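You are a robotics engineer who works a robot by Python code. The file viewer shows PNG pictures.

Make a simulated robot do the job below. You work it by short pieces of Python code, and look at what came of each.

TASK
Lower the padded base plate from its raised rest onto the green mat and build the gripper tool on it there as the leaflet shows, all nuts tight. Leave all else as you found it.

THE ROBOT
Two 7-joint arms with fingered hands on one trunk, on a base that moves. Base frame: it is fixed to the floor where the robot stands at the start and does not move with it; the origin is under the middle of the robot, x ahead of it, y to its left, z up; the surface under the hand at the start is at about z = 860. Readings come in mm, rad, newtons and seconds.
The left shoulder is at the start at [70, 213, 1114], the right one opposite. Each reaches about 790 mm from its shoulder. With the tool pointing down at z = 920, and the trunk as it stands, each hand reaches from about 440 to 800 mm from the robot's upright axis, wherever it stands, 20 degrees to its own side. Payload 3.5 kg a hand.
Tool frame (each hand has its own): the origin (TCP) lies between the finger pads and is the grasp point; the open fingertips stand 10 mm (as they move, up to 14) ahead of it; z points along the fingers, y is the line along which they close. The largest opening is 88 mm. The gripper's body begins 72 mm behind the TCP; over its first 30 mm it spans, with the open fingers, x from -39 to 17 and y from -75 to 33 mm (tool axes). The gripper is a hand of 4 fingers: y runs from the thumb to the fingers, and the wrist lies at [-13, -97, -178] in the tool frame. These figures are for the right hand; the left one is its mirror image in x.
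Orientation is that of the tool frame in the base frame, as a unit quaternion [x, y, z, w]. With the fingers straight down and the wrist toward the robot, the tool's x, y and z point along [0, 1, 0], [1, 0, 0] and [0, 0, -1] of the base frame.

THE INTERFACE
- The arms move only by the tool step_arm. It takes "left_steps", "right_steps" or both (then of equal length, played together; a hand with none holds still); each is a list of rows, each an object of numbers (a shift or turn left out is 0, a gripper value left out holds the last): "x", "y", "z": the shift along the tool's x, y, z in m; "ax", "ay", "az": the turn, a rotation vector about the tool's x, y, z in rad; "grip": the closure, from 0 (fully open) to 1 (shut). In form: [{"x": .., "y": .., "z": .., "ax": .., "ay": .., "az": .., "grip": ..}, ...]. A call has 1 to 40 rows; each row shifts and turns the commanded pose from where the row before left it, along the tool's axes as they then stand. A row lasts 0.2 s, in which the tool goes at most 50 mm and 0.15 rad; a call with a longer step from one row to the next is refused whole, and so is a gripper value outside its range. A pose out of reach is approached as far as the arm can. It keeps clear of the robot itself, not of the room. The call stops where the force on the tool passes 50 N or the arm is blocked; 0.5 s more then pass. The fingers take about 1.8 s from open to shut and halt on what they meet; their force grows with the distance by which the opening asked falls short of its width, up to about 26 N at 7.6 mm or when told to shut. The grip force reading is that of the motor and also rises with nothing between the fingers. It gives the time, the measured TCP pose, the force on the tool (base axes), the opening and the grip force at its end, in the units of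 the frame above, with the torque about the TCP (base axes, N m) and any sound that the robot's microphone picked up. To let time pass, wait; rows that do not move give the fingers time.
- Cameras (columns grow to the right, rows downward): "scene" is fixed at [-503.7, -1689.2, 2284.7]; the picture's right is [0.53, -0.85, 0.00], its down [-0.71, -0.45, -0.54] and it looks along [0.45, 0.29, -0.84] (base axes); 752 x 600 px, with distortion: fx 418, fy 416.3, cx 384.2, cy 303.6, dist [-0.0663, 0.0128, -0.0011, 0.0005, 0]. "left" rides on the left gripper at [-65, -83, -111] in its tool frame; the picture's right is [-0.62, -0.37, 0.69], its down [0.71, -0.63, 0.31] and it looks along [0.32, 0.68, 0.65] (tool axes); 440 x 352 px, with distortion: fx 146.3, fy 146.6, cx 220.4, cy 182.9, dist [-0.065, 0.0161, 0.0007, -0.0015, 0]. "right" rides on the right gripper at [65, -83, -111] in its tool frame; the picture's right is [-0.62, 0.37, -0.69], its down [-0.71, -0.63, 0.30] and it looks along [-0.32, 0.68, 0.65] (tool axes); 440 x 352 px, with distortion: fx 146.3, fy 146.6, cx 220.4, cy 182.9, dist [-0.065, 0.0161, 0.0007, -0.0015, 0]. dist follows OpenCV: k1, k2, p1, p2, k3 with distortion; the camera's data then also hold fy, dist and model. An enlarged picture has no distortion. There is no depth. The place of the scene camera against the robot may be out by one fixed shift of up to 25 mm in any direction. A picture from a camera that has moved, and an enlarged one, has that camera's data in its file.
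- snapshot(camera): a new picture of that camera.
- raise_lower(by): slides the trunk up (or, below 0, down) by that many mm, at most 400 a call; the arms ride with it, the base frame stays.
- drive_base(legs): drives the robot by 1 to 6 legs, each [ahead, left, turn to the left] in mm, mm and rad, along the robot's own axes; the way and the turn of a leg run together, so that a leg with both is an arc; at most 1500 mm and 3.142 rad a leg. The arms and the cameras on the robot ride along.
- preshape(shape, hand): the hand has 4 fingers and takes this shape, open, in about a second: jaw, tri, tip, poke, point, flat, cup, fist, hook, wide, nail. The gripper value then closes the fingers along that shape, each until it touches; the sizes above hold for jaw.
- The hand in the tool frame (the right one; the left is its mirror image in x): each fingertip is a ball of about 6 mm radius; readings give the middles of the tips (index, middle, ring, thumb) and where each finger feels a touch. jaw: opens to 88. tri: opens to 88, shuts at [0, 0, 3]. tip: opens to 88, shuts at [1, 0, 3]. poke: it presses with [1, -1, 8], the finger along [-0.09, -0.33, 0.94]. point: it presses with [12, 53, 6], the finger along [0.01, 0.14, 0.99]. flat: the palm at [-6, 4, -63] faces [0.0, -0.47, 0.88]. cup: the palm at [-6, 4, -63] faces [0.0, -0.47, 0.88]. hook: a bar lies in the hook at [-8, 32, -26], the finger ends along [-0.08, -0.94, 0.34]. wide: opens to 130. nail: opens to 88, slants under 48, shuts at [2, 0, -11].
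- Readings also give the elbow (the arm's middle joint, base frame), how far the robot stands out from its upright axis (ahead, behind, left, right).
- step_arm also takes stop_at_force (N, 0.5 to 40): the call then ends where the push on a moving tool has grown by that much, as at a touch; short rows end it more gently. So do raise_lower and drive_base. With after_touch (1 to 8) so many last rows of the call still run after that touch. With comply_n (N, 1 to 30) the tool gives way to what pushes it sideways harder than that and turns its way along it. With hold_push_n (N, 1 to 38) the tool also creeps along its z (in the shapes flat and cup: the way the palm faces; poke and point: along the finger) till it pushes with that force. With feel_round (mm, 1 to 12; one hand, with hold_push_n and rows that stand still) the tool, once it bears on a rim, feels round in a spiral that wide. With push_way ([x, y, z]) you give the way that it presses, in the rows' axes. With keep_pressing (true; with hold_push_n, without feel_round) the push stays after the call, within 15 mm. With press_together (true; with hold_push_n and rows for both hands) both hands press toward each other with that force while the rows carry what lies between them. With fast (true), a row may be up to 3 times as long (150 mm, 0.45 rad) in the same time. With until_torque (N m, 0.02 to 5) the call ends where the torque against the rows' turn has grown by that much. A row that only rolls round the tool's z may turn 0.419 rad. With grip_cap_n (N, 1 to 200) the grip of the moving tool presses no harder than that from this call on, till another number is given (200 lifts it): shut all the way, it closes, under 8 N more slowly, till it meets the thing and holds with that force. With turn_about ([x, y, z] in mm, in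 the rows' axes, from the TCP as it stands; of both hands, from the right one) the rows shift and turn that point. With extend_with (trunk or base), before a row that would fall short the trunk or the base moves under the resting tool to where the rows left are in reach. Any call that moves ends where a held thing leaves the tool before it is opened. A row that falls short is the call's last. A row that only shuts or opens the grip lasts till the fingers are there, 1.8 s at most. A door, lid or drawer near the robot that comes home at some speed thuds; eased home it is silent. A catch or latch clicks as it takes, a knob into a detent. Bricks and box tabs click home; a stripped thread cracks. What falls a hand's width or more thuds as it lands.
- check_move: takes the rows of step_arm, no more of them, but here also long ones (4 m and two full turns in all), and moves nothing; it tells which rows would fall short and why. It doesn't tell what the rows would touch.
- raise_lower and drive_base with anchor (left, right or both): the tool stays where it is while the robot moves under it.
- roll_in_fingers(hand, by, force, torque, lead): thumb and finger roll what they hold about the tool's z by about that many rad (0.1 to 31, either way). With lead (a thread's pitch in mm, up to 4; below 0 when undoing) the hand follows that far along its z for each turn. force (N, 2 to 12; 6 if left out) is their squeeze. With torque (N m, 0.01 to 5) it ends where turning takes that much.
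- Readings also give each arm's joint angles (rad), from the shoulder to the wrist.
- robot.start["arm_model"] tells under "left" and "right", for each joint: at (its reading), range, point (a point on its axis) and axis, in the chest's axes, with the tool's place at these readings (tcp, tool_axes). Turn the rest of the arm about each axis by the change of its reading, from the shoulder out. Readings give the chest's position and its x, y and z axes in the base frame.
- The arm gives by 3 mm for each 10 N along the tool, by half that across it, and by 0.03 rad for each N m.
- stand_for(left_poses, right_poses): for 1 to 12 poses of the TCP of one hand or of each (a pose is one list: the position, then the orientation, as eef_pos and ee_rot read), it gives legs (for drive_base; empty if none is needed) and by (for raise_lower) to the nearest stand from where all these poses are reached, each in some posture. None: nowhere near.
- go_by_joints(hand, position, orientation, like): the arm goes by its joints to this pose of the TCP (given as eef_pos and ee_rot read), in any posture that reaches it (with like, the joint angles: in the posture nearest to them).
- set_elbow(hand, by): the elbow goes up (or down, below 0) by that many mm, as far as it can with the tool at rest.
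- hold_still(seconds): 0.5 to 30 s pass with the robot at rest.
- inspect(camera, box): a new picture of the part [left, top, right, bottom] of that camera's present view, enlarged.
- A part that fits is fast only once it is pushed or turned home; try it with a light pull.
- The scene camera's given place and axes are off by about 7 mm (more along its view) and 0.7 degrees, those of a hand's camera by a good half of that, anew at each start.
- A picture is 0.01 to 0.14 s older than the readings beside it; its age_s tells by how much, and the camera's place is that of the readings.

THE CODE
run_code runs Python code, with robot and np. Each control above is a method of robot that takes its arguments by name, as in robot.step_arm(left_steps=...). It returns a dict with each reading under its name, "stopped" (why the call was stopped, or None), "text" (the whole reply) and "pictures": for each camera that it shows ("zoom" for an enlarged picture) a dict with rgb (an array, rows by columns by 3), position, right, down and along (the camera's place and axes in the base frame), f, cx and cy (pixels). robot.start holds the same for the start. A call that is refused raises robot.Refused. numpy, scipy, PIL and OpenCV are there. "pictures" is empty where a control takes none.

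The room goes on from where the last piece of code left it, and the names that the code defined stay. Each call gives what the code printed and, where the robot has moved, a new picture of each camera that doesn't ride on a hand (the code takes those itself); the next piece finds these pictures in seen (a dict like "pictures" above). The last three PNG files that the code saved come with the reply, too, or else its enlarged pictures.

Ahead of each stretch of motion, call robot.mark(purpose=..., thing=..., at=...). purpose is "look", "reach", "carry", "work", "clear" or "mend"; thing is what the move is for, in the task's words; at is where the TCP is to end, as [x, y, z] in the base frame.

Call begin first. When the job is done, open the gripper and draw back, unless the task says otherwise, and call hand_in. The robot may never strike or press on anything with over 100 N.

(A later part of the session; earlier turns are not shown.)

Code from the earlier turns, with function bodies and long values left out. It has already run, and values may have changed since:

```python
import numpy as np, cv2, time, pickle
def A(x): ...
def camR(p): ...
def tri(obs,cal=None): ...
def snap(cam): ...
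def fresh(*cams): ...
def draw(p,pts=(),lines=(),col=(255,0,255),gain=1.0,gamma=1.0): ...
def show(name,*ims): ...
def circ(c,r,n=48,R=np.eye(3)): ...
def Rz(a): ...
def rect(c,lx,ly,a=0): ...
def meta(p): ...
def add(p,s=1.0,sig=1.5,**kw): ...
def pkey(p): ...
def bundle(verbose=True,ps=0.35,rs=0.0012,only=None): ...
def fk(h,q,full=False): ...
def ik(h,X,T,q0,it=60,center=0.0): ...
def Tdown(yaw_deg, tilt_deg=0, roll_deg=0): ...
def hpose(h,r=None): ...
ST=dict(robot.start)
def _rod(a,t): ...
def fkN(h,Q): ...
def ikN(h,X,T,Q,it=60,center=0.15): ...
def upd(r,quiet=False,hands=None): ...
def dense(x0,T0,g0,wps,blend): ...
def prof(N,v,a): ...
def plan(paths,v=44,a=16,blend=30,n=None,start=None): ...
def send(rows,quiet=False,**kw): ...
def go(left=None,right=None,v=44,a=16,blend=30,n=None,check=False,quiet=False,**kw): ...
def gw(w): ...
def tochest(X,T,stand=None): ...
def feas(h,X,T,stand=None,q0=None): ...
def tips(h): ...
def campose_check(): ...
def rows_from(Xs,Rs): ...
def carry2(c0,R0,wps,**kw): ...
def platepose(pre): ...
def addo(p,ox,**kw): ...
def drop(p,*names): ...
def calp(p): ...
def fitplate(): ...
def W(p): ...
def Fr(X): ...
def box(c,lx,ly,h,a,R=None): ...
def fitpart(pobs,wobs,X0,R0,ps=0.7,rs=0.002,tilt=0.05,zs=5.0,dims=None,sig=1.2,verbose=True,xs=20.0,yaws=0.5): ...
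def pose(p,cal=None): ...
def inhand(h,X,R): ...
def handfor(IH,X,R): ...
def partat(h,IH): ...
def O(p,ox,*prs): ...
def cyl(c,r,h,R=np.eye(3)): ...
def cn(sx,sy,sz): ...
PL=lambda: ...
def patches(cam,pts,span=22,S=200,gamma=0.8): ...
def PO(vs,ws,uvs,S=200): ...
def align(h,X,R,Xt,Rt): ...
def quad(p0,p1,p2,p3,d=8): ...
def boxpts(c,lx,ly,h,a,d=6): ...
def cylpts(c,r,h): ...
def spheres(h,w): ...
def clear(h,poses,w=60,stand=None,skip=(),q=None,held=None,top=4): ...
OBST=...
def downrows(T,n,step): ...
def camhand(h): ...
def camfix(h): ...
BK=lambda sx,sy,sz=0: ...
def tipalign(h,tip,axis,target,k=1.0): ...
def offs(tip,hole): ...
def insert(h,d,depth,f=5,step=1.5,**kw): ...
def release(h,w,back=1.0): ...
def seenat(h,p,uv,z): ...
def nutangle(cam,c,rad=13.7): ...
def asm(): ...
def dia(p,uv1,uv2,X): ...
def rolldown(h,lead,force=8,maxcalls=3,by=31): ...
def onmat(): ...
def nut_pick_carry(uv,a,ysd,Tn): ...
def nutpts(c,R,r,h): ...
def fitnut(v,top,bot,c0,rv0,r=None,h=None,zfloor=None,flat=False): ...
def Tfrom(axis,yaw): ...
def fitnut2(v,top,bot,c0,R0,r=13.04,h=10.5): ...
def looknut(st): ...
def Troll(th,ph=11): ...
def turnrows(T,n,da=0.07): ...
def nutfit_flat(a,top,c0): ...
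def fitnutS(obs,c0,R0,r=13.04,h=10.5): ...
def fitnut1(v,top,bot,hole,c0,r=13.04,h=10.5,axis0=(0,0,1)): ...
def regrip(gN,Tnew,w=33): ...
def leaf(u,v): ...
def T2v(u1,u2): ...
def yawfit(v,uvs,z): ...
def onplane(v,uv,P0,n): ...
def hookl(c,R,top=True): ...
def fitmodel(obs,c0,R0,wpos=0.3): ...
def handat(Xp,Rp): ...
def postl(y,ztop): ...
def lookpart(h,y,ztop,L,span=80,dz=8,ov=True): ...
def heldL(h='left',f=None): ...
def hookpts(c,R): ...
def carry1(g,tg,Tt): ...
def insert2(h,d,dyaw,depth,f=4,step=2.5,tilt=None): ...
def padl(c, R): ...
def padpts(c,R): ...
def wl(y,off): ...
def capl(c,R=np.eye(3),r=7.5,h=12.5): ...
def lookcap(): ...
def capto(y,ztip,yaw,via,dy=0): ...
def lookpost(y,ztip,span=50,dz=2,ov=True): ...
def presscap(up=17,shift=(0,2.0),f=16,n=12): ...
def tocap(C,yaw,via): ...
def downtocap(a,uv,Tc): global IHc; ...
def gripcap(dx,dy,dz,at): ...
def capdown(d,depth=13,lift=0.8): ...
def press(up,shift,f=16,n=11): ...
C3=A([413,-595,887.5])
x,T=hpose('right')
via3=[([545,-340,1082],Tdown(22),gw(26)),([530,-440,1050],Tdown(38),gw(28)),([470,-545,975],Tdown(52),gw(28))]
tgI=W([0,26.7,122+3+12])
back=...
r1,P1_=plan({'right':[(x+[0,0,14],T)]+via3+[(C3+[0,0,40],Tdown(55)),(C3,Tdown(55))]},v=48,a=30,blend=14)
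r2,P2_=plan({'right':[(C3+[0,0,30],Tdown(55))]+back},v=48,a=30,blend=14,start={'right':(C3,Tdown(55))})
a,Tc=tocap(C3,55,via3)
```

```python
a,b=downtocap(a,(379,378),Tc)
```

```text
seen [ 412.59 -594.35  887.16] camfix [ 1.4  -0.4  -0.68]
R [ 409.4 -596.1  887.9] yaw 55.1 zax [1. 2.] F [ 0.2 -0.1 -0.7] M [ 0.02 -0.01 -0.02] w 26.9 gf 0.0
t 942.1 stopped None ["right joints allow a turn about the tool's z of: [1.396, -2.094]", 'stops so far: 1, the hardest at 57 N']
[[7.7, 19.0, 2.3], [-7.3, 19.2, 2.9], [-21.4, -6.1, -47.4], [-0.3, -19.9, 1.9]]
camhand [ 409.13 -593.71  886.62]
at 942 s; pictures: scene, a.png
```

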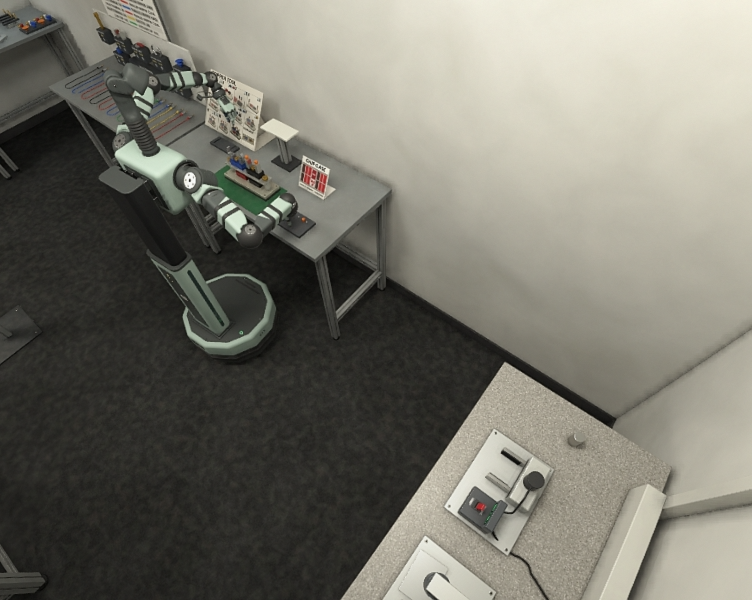

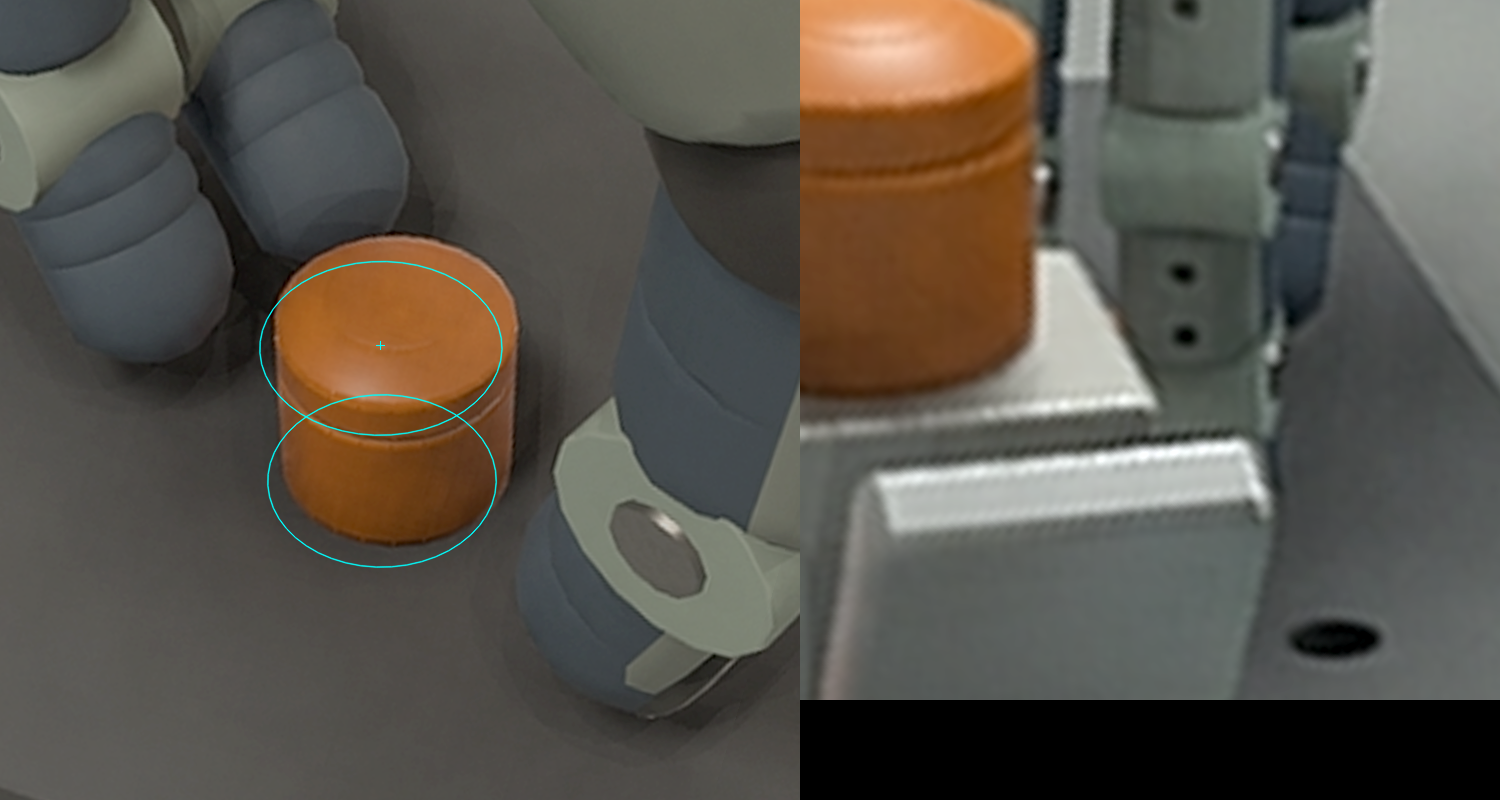

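```python
IHc=A([0,1.5,-0.8])
a=gripcap(-1.3,0.4,-0.7,W([0,26.7,123]))
```

```text
R [ 412.5 -596.   887.5] yaw 55.1 zax [1. 2.] F [0.3 0.  0.5] M [-0.01 -0.01 -0.02] w 6.5 gf 7.1
t 943.8 stopped None ['left_mean force: [-0.21, 0.26, 0.15]', 'right_mean force: [0.0, -0.09, 0.51]', 'right_touch: [[5.5, 4.1, 3.2], [-3.7, 5.7, 2.9], -, [0.2, -6.6, 3.5]]', "right joints allow a turn about the tool's z of: [1.396, -2.094]", 'stops so far: 1, the hardest at 57 N']
[[8.4, 7.9, 3.8], [-6.8, 8.5, 3.0], [-21.5, -6.8, -48.6], [-0.2, -10.9, 1.9]]
R [ 411.1 -594.8  914.8] yaw 55.1 zax [1. 2.] F [-0.3 -0.6  0.6] M [-0.03  0.03 -0.02] w 6.5 gf 6.0
t 945.3 stopped None ['right_touch: [[5.8, 5.4, 2.5], [-3.5, 6.2, 2.8], -, [-0.3, -8.7, 2.1]]', "right joints allow a turn about the tool's z of: [1.222, -0.873]", 'stops so far: 1, the hardest at 57 N']
[[8.1, 7.3, 2.6], [-6.1, 7.7, 3.0], [-20.9, -3.9, -53.6], [-0.2, -10.9, 1.9]]
at 945 s; pictures: scene, a.png
```

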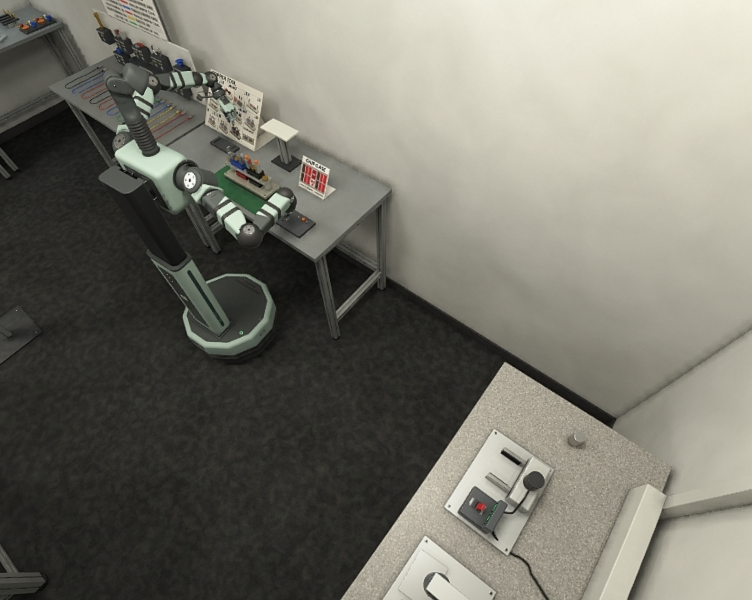

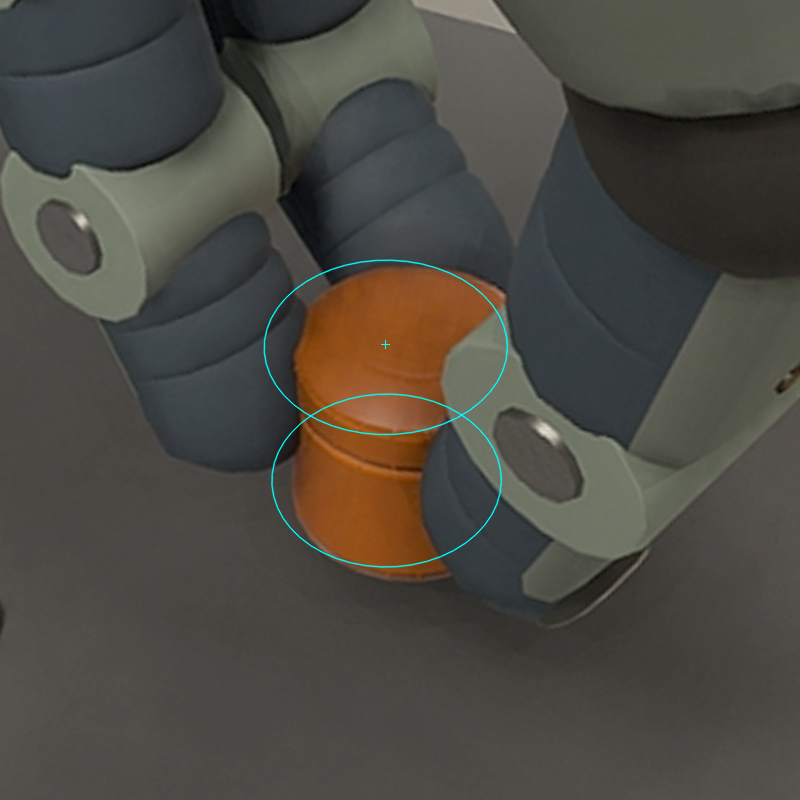

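```python
IHc=A([-0.8,0.2,-0.8]); Tt=Tdown(172); tg=W([0.5,26.9,122.5+3.5+12.5])-Tt@IHc
RP=[([500,-520,985],Tdown(85)),([562,-400,1078],Tdown(130)),([562,-285,1088],Tdown(165)),(tg+[4,9,38],Tt),(tg+[0,4,12],Tt),(tg+[0,0.7,0],Tt)]
rows,P=plan({'right':RP},v=36,a=7,blend=14); clear('right',P['right'],16,held=cylpts([0,0,11.7],7.5,12.5)); print(len(rows['right']),robot.check_move(right_steps=rows['right'])['text'][:100])
send(rows); print(ST['right_fingertips'])
a,b=lookpost(26.9,122.5)
```

```text
right rows 26 joint margin 0.25 [('blue', (4, 'held', 26)), ('hookI', (6, 'finger', 24)), ('hookO', (28, 'finger', 26)), ('capPI', (28, 'held', 21))]
26 every row is in reach
right fingertips at the last pose, as now bent (base frame): [[525.0, -232.0, 
R [ 533.3 -225.8 1029.3] yaw 172.1 zax [2. 1.] F [ 0.4  0.7 -0.5] M [ 0.    0.01 -0.01] w 7.1 gf 7.0
t 951.5 stopped None ['right_touch: [[5.3, 5.0, 2.9], [-4.8, 5.8, 1.4], -, [-0.3, -8.3, 3.1]]', "right joints allow a turn about the tool's z of: [3.84, -0.349]", 'stops so far: 1, the hardest at 57 N']
[[8.1, 7.3, 2.6], [-6.1, 7.7, 3.0], [-21.3, -3.0, -55.1], [-0.2, -10.9, 1.9]]
at 952 s; pictures: scene, a.png
```

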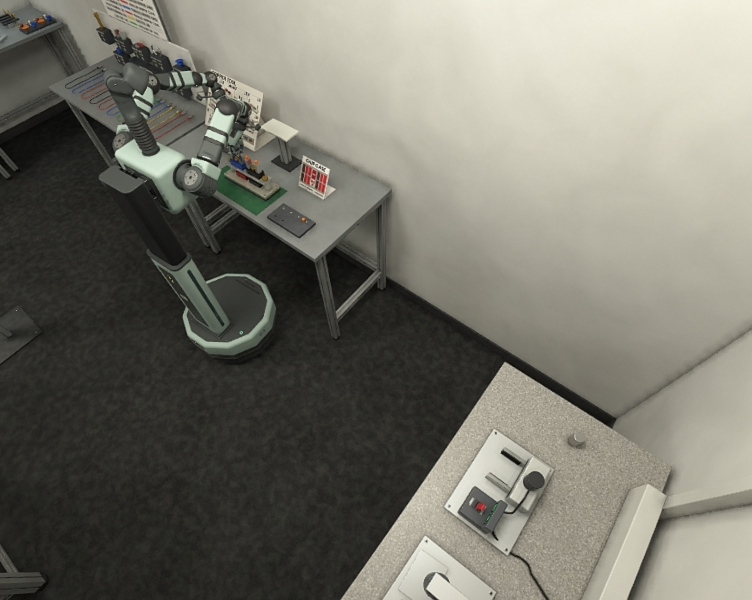

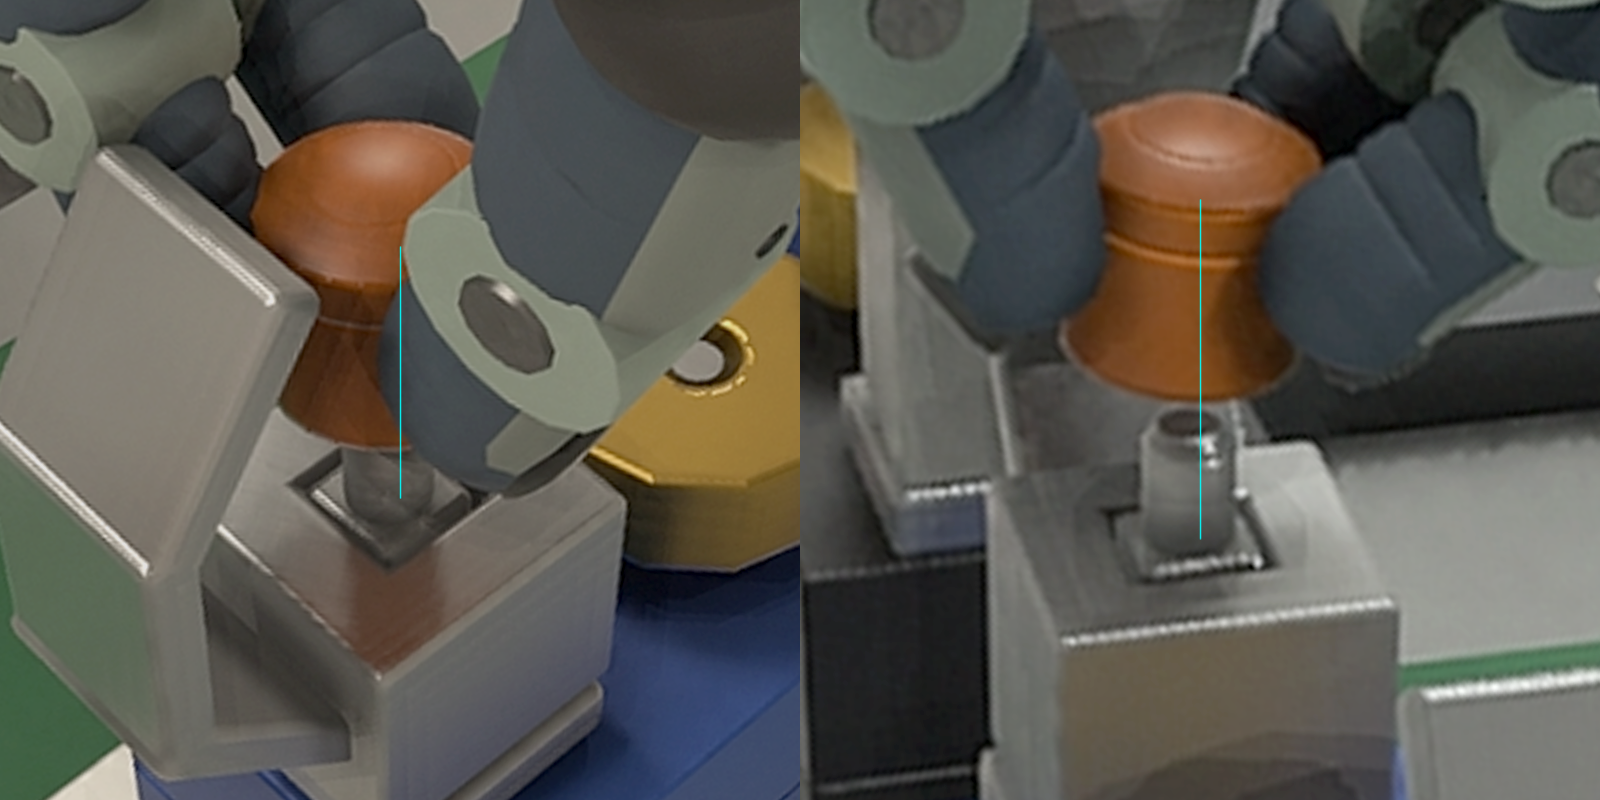

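```python
Xb,e1=tri([(a,(379,364)),(b,(381,348))]); Xr,e2=tri([(a,(378,200)),(b,(402,158))]); Xp,e3=tri([(a,(388,492)),(b,(388,533))])
axc=(Xr-Xb)/np.linalg.norm(Xr-Xb); print(Fr(Xb),Fr(Xr),Fr(Xp),axc,np.linalg.norm(Xr-Xb),e1,e2,e3)
```

```text
[ -0.09  25.67 128.12] [ -1.06  26.42 141.4 ] [ -0.21  26.29 114.98] [-0.07  0.06  1.  ] 13.33907167169564 [0.8347827097407438, 0.8347827097408327] [0.6334701534625732, 0.6334701534625206] [0.6241737973791177, 0.6241737973790956]
at 952 s; pictures: none, as the robot has not moved
```

```python
x,T=hpose('right'); cf=camfix('right')
xn,Tn_=tipalign('right',Xb+cf,axc,A([Xp[0],Xp[1],Xb[2]-1.5])+cf,k=0.7)
rows,_=plan({'right':[(xn,Tn_)]},v=4,a=8,blend=1,n=2); rows=rows['right']+[{}]+downrows(Tn_,12,1.3); print(len(rows))
r=send({'right':rows},stop_at_force=4); print(x-hpose('right')[0],r.get('heard'), ST['right_fingertips'])
a,b=lookpost(26.9,122.5,dz=-2,ov=False)
```

```text
19
R [ 533.4 -225.2 1021. ] yaw 171.9 zax [-49.  42.] F [-1.  -1.3 -0.6] M [0.01 0.02 0.  ] w 7.6 gf 7.5
t 955.1 stopped stopped in row 15 (right hand): the force on the tool changed by as much as was asked; the commanded pose now lies on the row's line, as far along as the tool got ['right_touch: [[5.2, 4.9, 3.4], [-4.7, 5.6, 2.3], -, [-1.2, -7.0, 1.0]]', "right joints allow a turn about the tool's z of: [4.014, -0.349]", 'stops so far: 1, the hardest at 57 N', "stopped in row 15 (right hand): the force on the tool changed by as much as was asked; the commanded pose now lies on the row's line, as far along as the tool got"]
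[-0.1 -0.6  8.3] None [[8.1, 7.3, 2.6], [-7.4, 9.8, 2.0], [-21.3, -3.0, -55.1], [-1.0, -11.0, 2.3]]
at 955 s; pictures: scene, a.png
```

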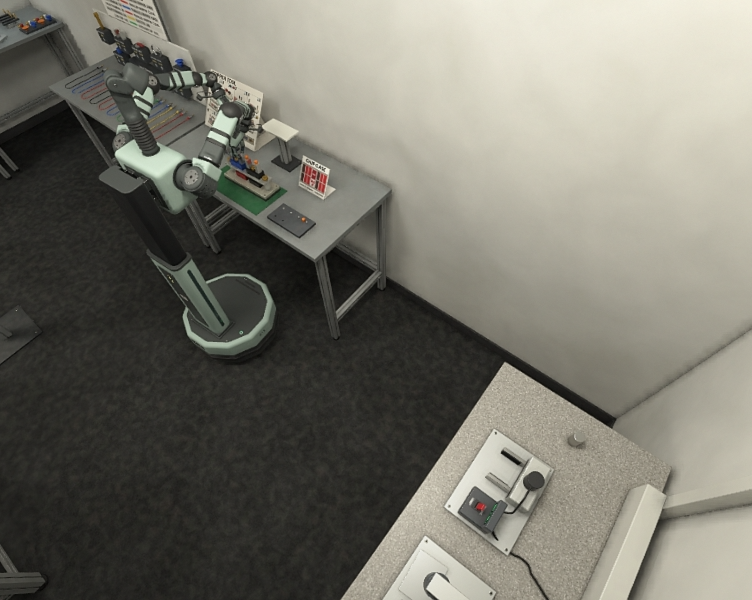

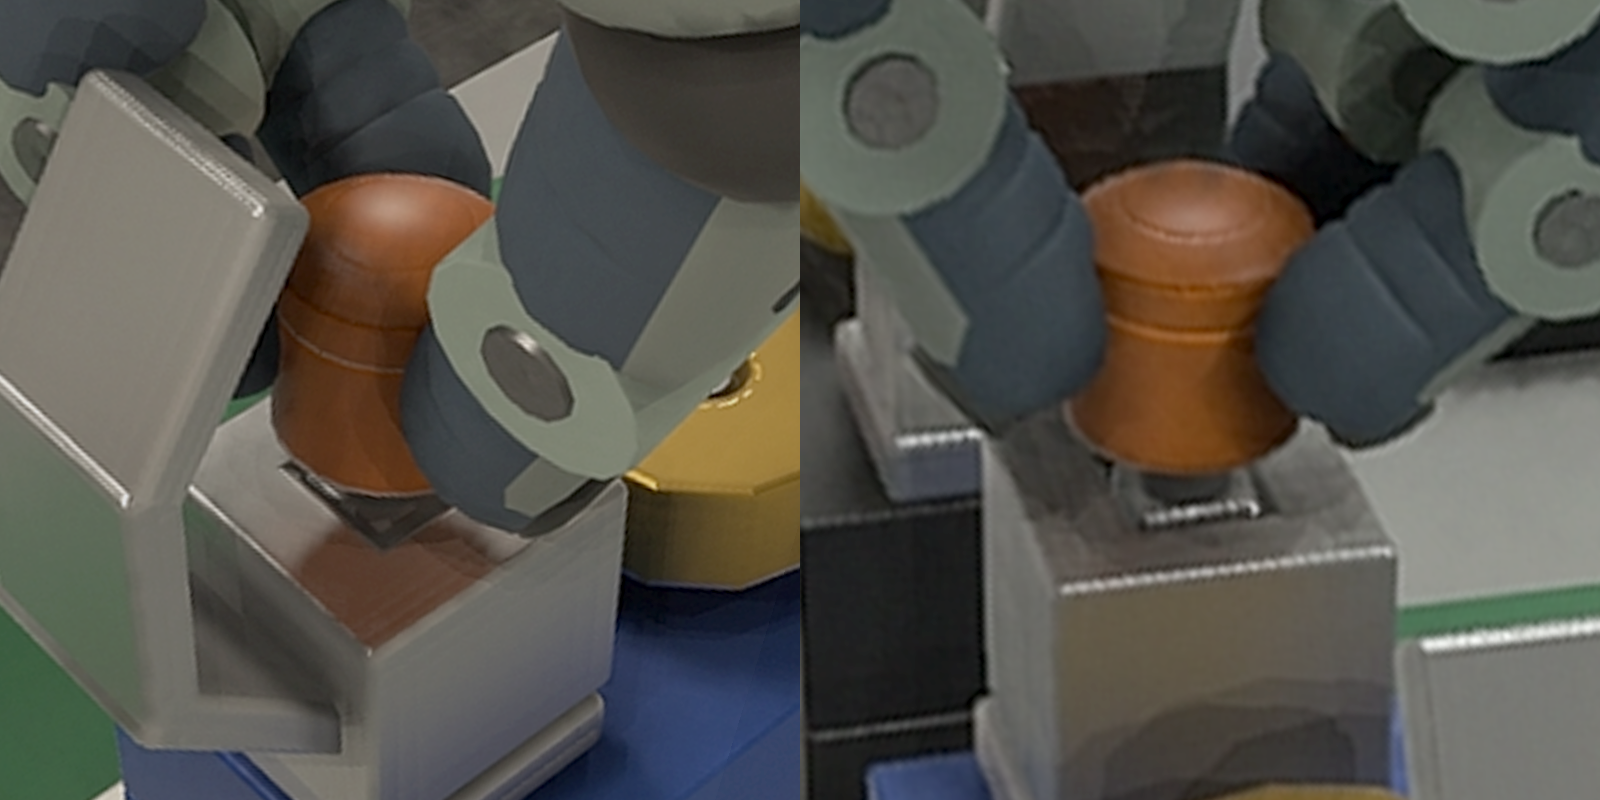

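```python
x,T=hpose('right')
r=send({'right':downrows(T,6,1.2)},stop_at_force=8); print(x-hpose('right')[0],r.get('heard'), ST['right_fingertips'])
a,b=lookpost(26.9,122.5,dz=-2,ov=False)
```

```text
R [ 534.  -226.3 1013.8] yaw 171.9 zax [-47.  42.] F [-0.1 -0.2  3.7] M [-0.01  0.02 -0.05] w 4.9 gf 6.8
t 956.6 stopped None ['right_touch: [[4.8, 4.2, 3.2], [-4.2, 4.9, 3.9], -, [-1.1, -8.2, 1.8]]', "right joints allow a turn about the tool's z of: [4.014, -0.349]", 'stops so far: 1, the hardest at 57 N']
[-0.6  1.1  7.2] None [[8.1, 7.3, 2.6], [-6.7, 7.9, 3.2], [-21.3, -3.0, -55.1], [-0.6, -11.4, 2.7]]
at 957 s; pictures: scene, a.png
```

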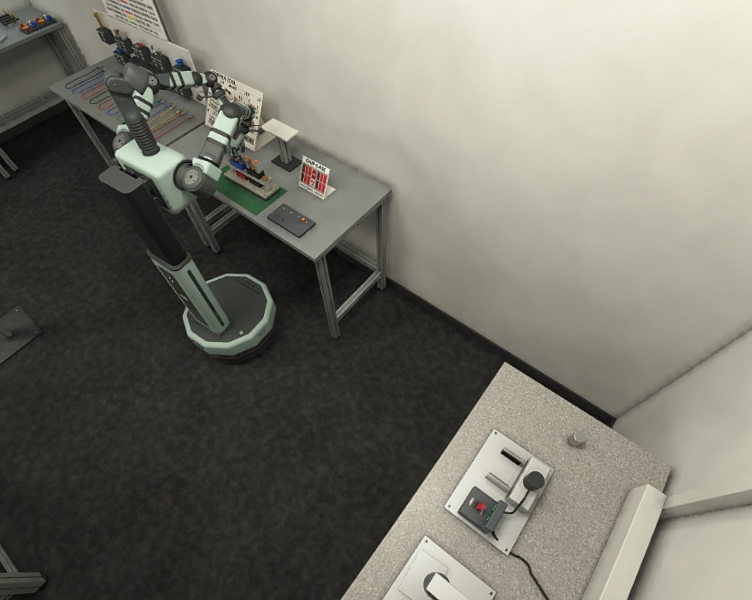

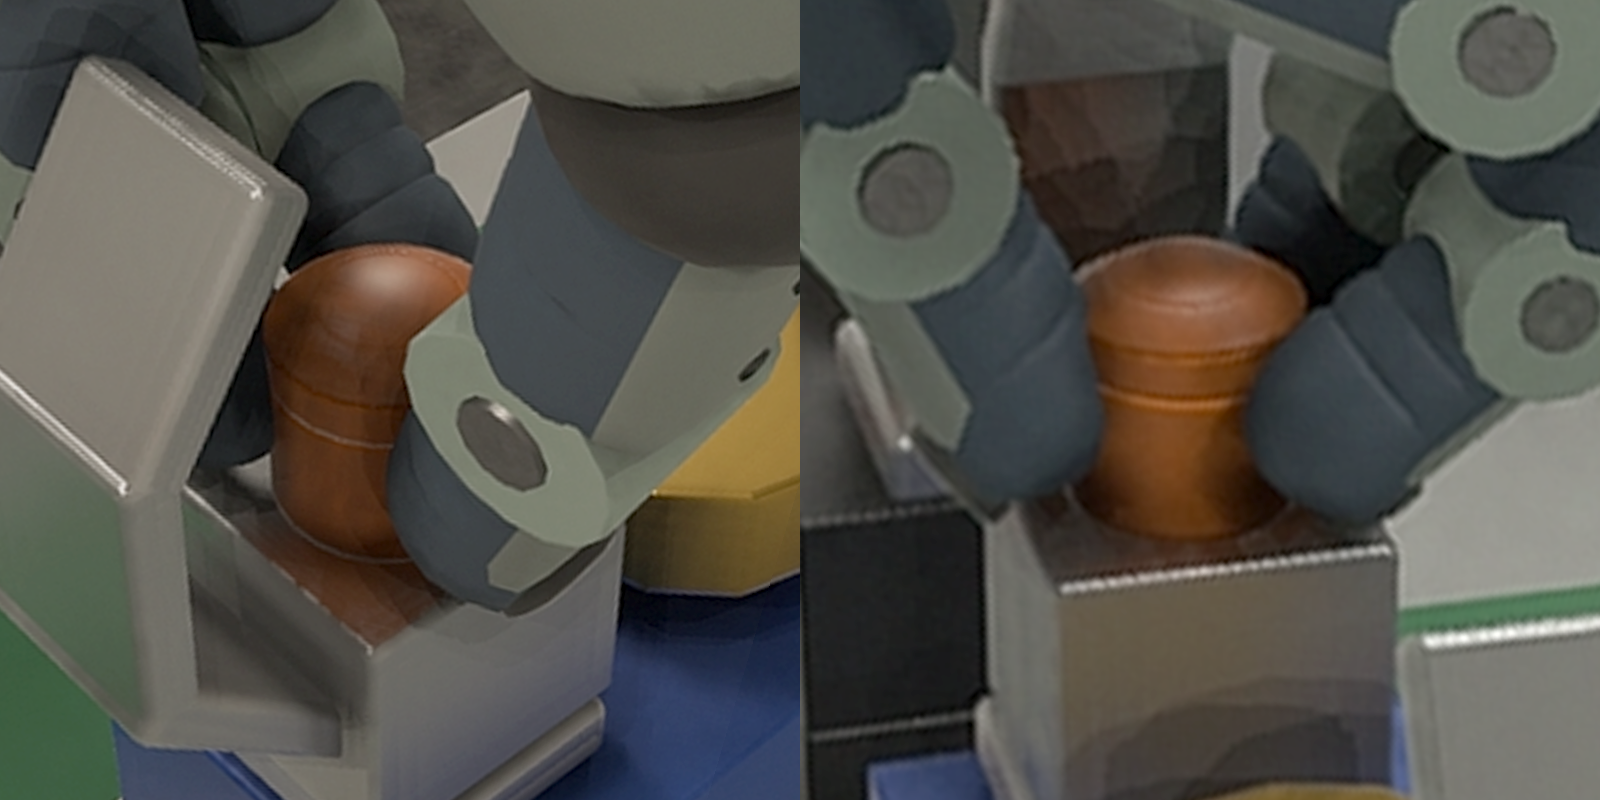

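```python
def press2(capt,yaw,lean,up=18,f=16,n=11):
    x,T=hpose('right'); robot.mark(purpose='work',thing='cap',at=[float(v) for v in x+[0,0,14]])
    cx=x+T@A([capt[0],capt[1],5]); t=np.radians(yaw); p=np.radians(lean)
    T1=Tfrom([np.sin(t)*np.sin(p),-np.cos(t)*np.sin(p),np.cos(p)],yaw)   # leans toward tool -x (away from the hook's arm)
    g=A([cx[0],cx[1],x[2]+up-8])-T1@A([2.8,0,8])
    r1=downrows(T,1,-1.5); r1[0]['grip']=gw(20); send({'right':r1+[{}]},grip_cap_n=8,quiet=True)
    rows,_=plan({'right':[(g+[0,0,-5],T1),(g,T1)]},v=8,a=8,blend=2)
    r=send({'right':rows['right']+[{'grip':1.0}]},quiet=True); print(ST['right_fingertips'],hpose('right')[0]-x,ST['right_ft_force'],[l for l in r['text'].split('\n') if 'touch' in l])
    x,T=hpose('right')
    r=send({'right':downrows(T,n,1.5)},stop_at_force=f); print(x-hpose('right')[0],'HEARD',r.get('heard'))
press2((0.3,-0.8),172,3)
a,b=lookpost(26.9,122.5,dz=4,ov=False)
```

```text
[[6.5, 2.6, 2.9], [-7.3, 1.6, 2.4], [-20.5, -5.4, -49.3], [-0.6, -4.3, 1.2]] [ 1.1  4.3 18.9] [-0.9, 0.4, 0.2] []
R [ 535.2 -220.2 1028.2] yaw 171.9 zax [ -6. -51.] F [ 0.6 -0.2  2. ] M [-0.01  0.02  0.  ] w 0.2 gf 7.7
t 962.9 stopped stopped in row 10 (right hand): the force on the tool changed by as much as was asked; the commanded pose now lies on the row's line, as far along as the tool got ["right joints allow a turn about the tool's z of: [3.665, -0.175]", 'stops so far: 1, the hardest at 57 N', "stopped in row 10 (right hand): the force on the tool changed by as much as was asked; the commanded pose now lies on the row's line, as far along as the tool got"]
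[-0.1 -1.8  4.5] HEARD None
at 963 s; pictures: scene, a.png
```

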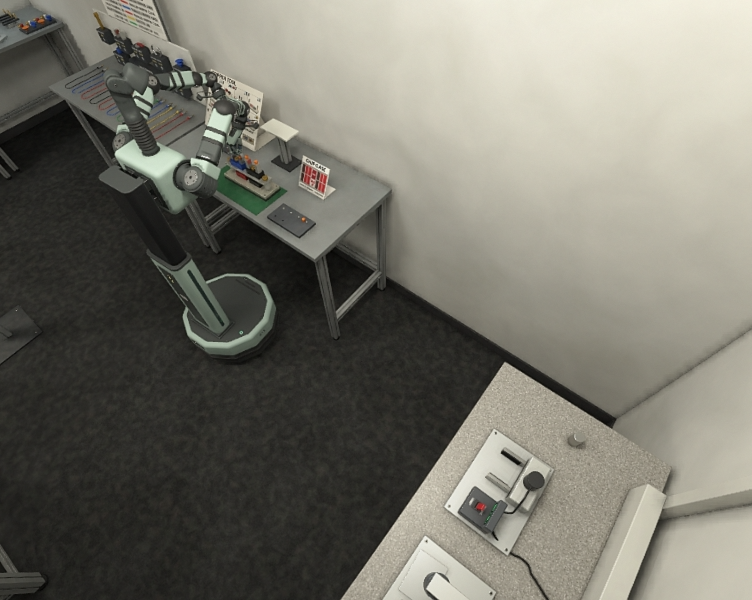

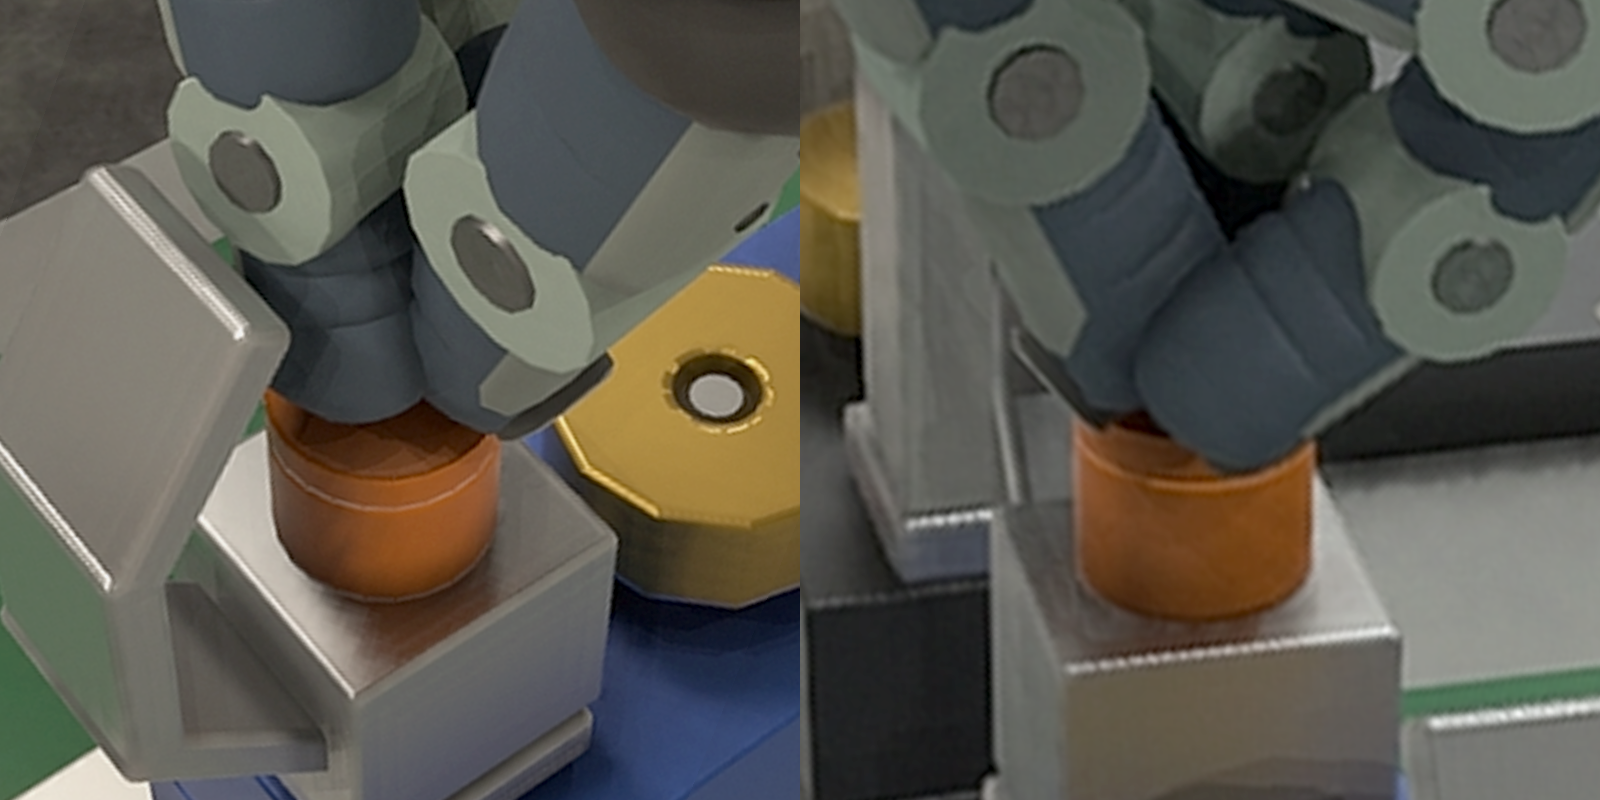

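```python
x,T=hpose('right')
r=send({'right':[{}]*6},hold_push_n=20); print(x-hpose('right')[0],'HEARD',r.get('heard')); print(r['text'][:200]); print([l for l in r['text'].split('\n') if 'touch' in l or 'push' in l or 'mean' in l])
a,b=lookpost(26.9,122.5,dz=4,ov=False)
```

```text
R [ 534.8 -221.3 1027.5] yaw 172.0 zax [ -6. -51.] F [-2.6  2.3 21.1] M [-0.1   0.07 -0.02] w 0.2 gf 7.7
t 964.6 stopped None ['left_mean force: [-0.2, 0.12, 0.1]', 'right_mean force: [-1.94, 1.54, 17.25]', 'right_touch: [[4.7, 0.4, 6.5], -, -, -]', "right joints allow a turn about the tool's z of: [3.665, -0.175]", 'stops so far: 1, the hardest at 57 N']
[0.4 1.1 0.7] HEARD None
time: 964.6
left_eef_pos: [669.4, -44.6, 1062.9]
left_ee_rot: [0.996, -0.087, 0.0, 0.002]
left_ft_force: [0.6, 0.0, 1.2]
left_mean force: [-0.2, 0.12, 0.1]
left_moment: [0.0, 0.02, -0.05]
left_grip_wi
['left_mean force: [-0.2, 0.12, 0.1]', 'right_mean force: [-1.94, 1.54, 17.25]', 'right_touch: [[4.7, 0.4, 6.5], -, -, -]']
at 965 s; pictures: scene, a.png
```

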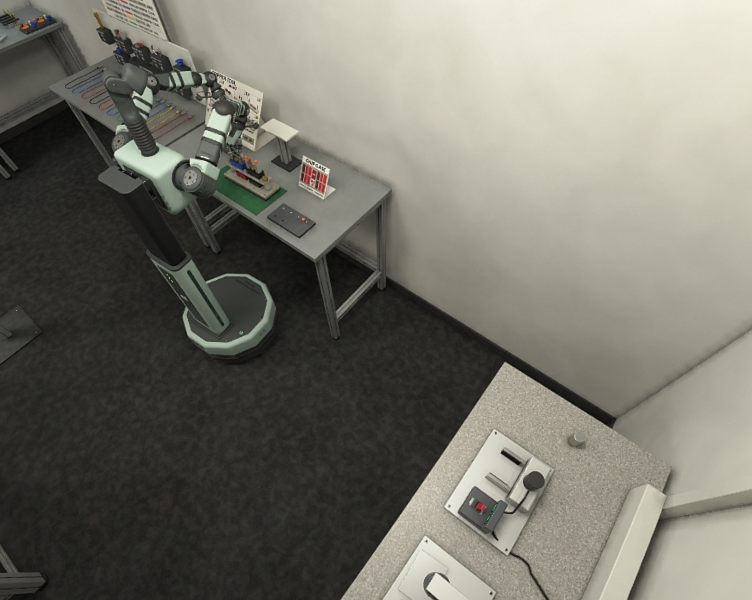

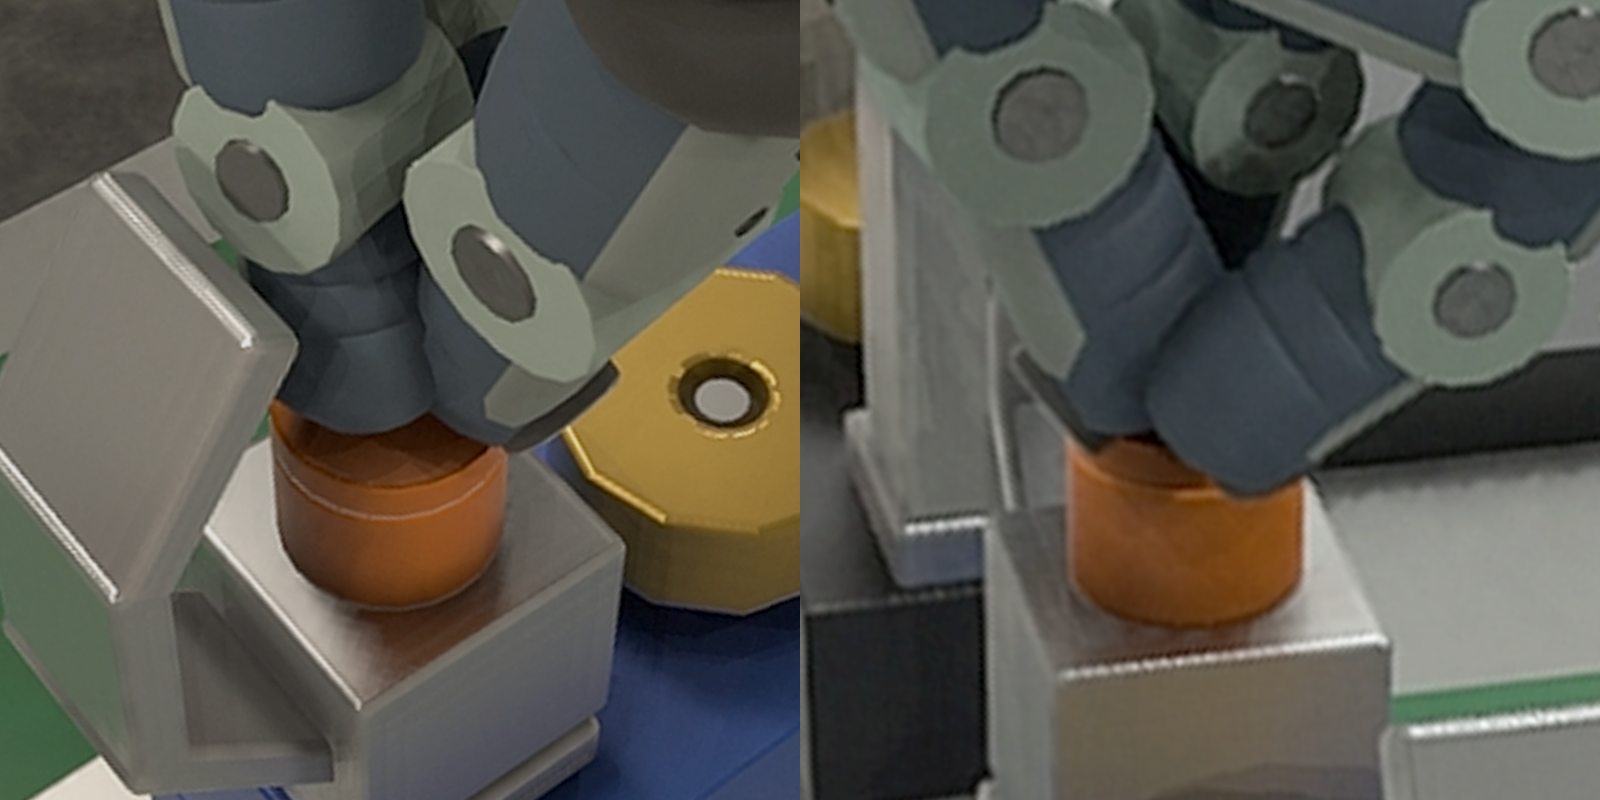

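```python
x,T=hpose('right'); robot.mark(purpose='work',thing='cap',at=[533.8,-226,1016])
r=send({'right':downrows(T,2,-4.0)+[{'grip':gw(22)},{}]},quiet=True); print(r.get('heard'),ST['right_grip_width'],ST['right_fingertips'])
assert ST['right_grip_width']>17
a,b=lookpost(26.9,122.5,dz=4,ov=False)
```

```text
None 22.8 [[6.6, 18.5, 3.2], [-6.7, 16.4, 3.9], [-21.3, -6.1, -47.6], [-0.7, -17.8, 1.5]]
at 966 s; pictures: scene, a.png
```

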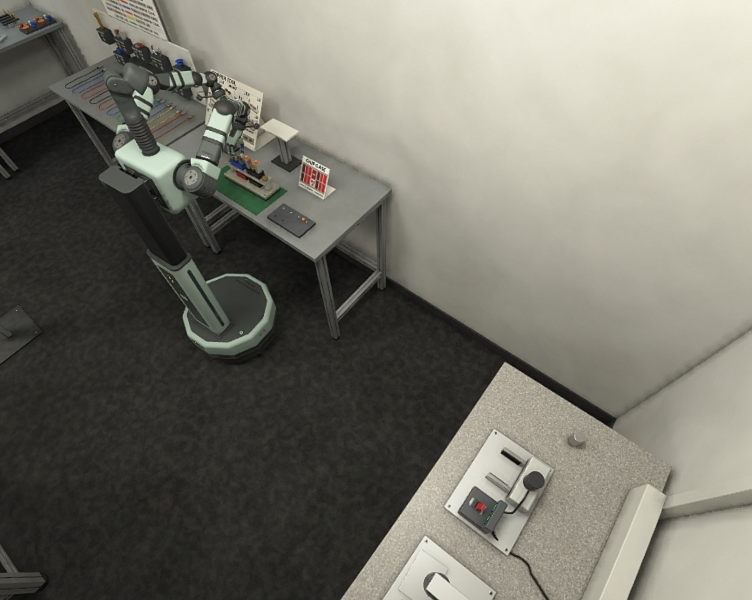

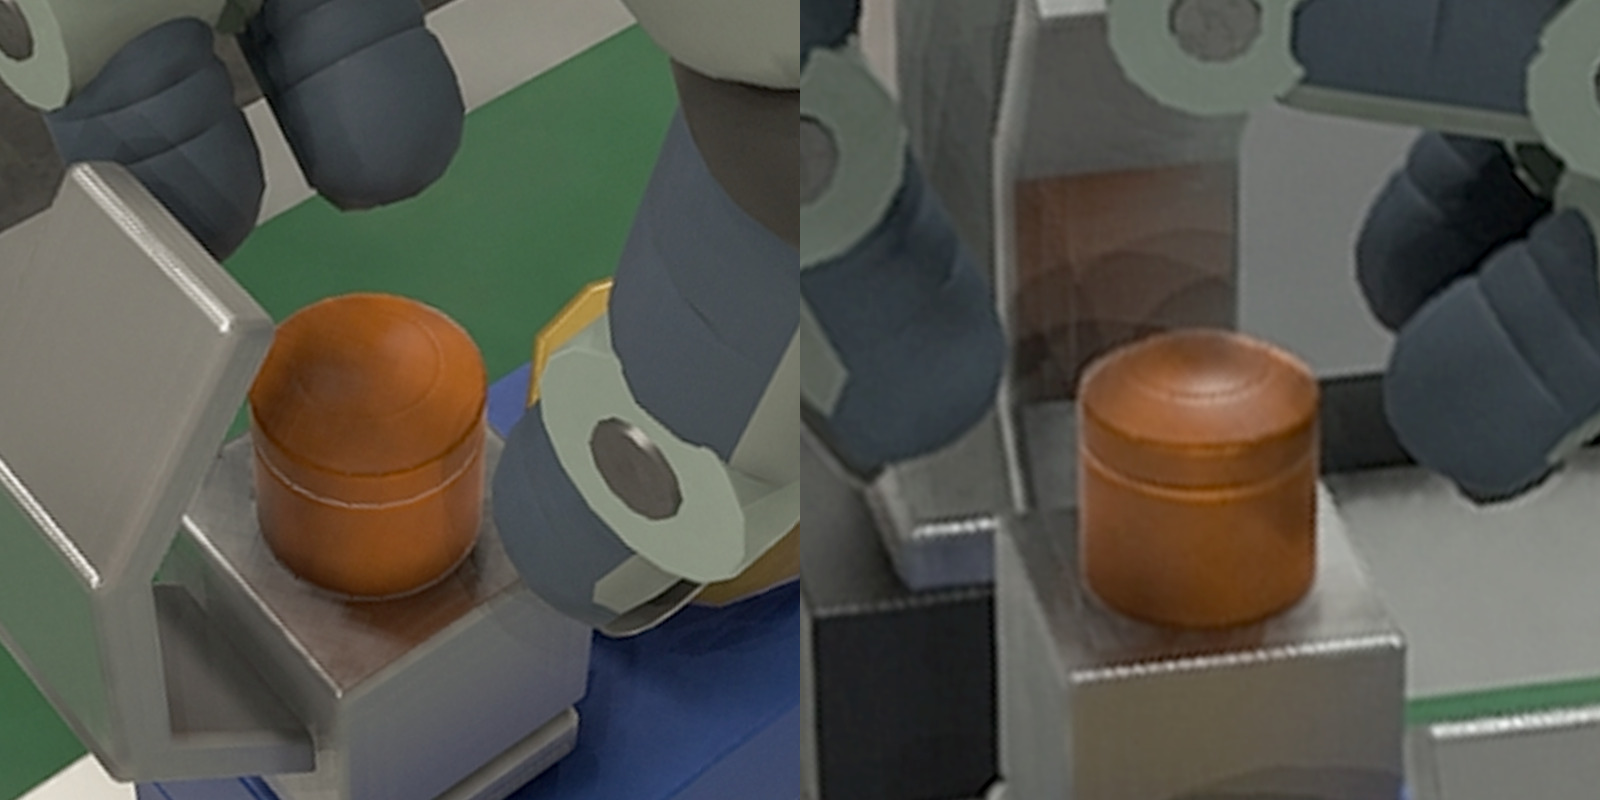

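```python
x,T=hpose('right'); Xr,e_=tri([(a,(368,388)),(b,(400,390))]); print(Fr(Xr),e_,T.T@(Xr-camhand('right')))
g=Xr+camfix('right')-T@A([0,0.5,-0.5])
rows,_=plan({'right':[(g,T)]},v=5,a=5,blend=2); send({'right':rows['right']+[{'grip':1.0},{}]},grip_cap_n=6); print(ST['right_fingertips'])
x,T=hpose('right')
r=send({'right':downrows(T,6,-0.8)},stop_at_force=2.5); print(hpose('right')[0]-x,r.get('heard'),ST['right_fingertips'])
a,b=lookpost(26.9,122.5,dz=4,ov=False)
```

```text
[ -1.21  25.61 126.89] [0.7069282092566034, 0.7069282092566046] [ 3.56 -0.16  7.98]
R [ 535.2 -226.7 1018.5] yaw 171.9 zax [ -6. -51.] F [-0.7 -0.5  1. ] M [ 0.   -0.05  0.02] w 10.0 gf 4.6
t 968.5 stopped None ['left_mean force: [-0.22, -0.06, 0.0]', 'right_mean force: [-0.32, 0.37, 0.24]', 'right_touch: [[4.9, 6.7, 3.6], [-4.3, 7.9, 2.5], -, [-0.6, -6.0, 1.9]]', "right joints allow a turn about the tool's z of: [3.665, -0.349]", 'stops so far: 1, the hardest at 57 N']
[[7.9, 9.6, 2.6], [-6.6, 11.6, 3.0], [-21.0, -5.9, -50.3], [-0.5, -10.5, 1.9]]
R [ 536.7 -227.1 1018.5] yaw 171.9 zax [ -6. -51.] F [ 0.3  0.6 -1.8] M [ 0.05 -0.02  0.01] w 8.6 gf 4.8
t 969.7 stopped stopped in row 4 (right hand): the force on the tool changed by as much as was asked; the commanded pose now lies on the row's line, as far along as the tool got ['right_touch: [[3.7, 7.4, 3.4], [-4.6, 7.8, 2.7], -, [0.3, -6.0, 2.2]]', "right joints allow a turn about the tool's z of: [3.665, -0.349]", 'stops so far: 1, the hardest at 57 N', "stopped in row 4 (right hand): the force on the tool changed by as much as was asked; the commanded pose now lies on the row's line, as far along as the tool got"]
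[ 1.5 -0.4  0. ] None [[7.0, 10.4, 5.3], [-6.8, 11.4, 3.1], [-20.3, -3.7, -53.8], [-0.5, -10.5, 1.9]]
at 970 s; pictures: scene, a.png
```

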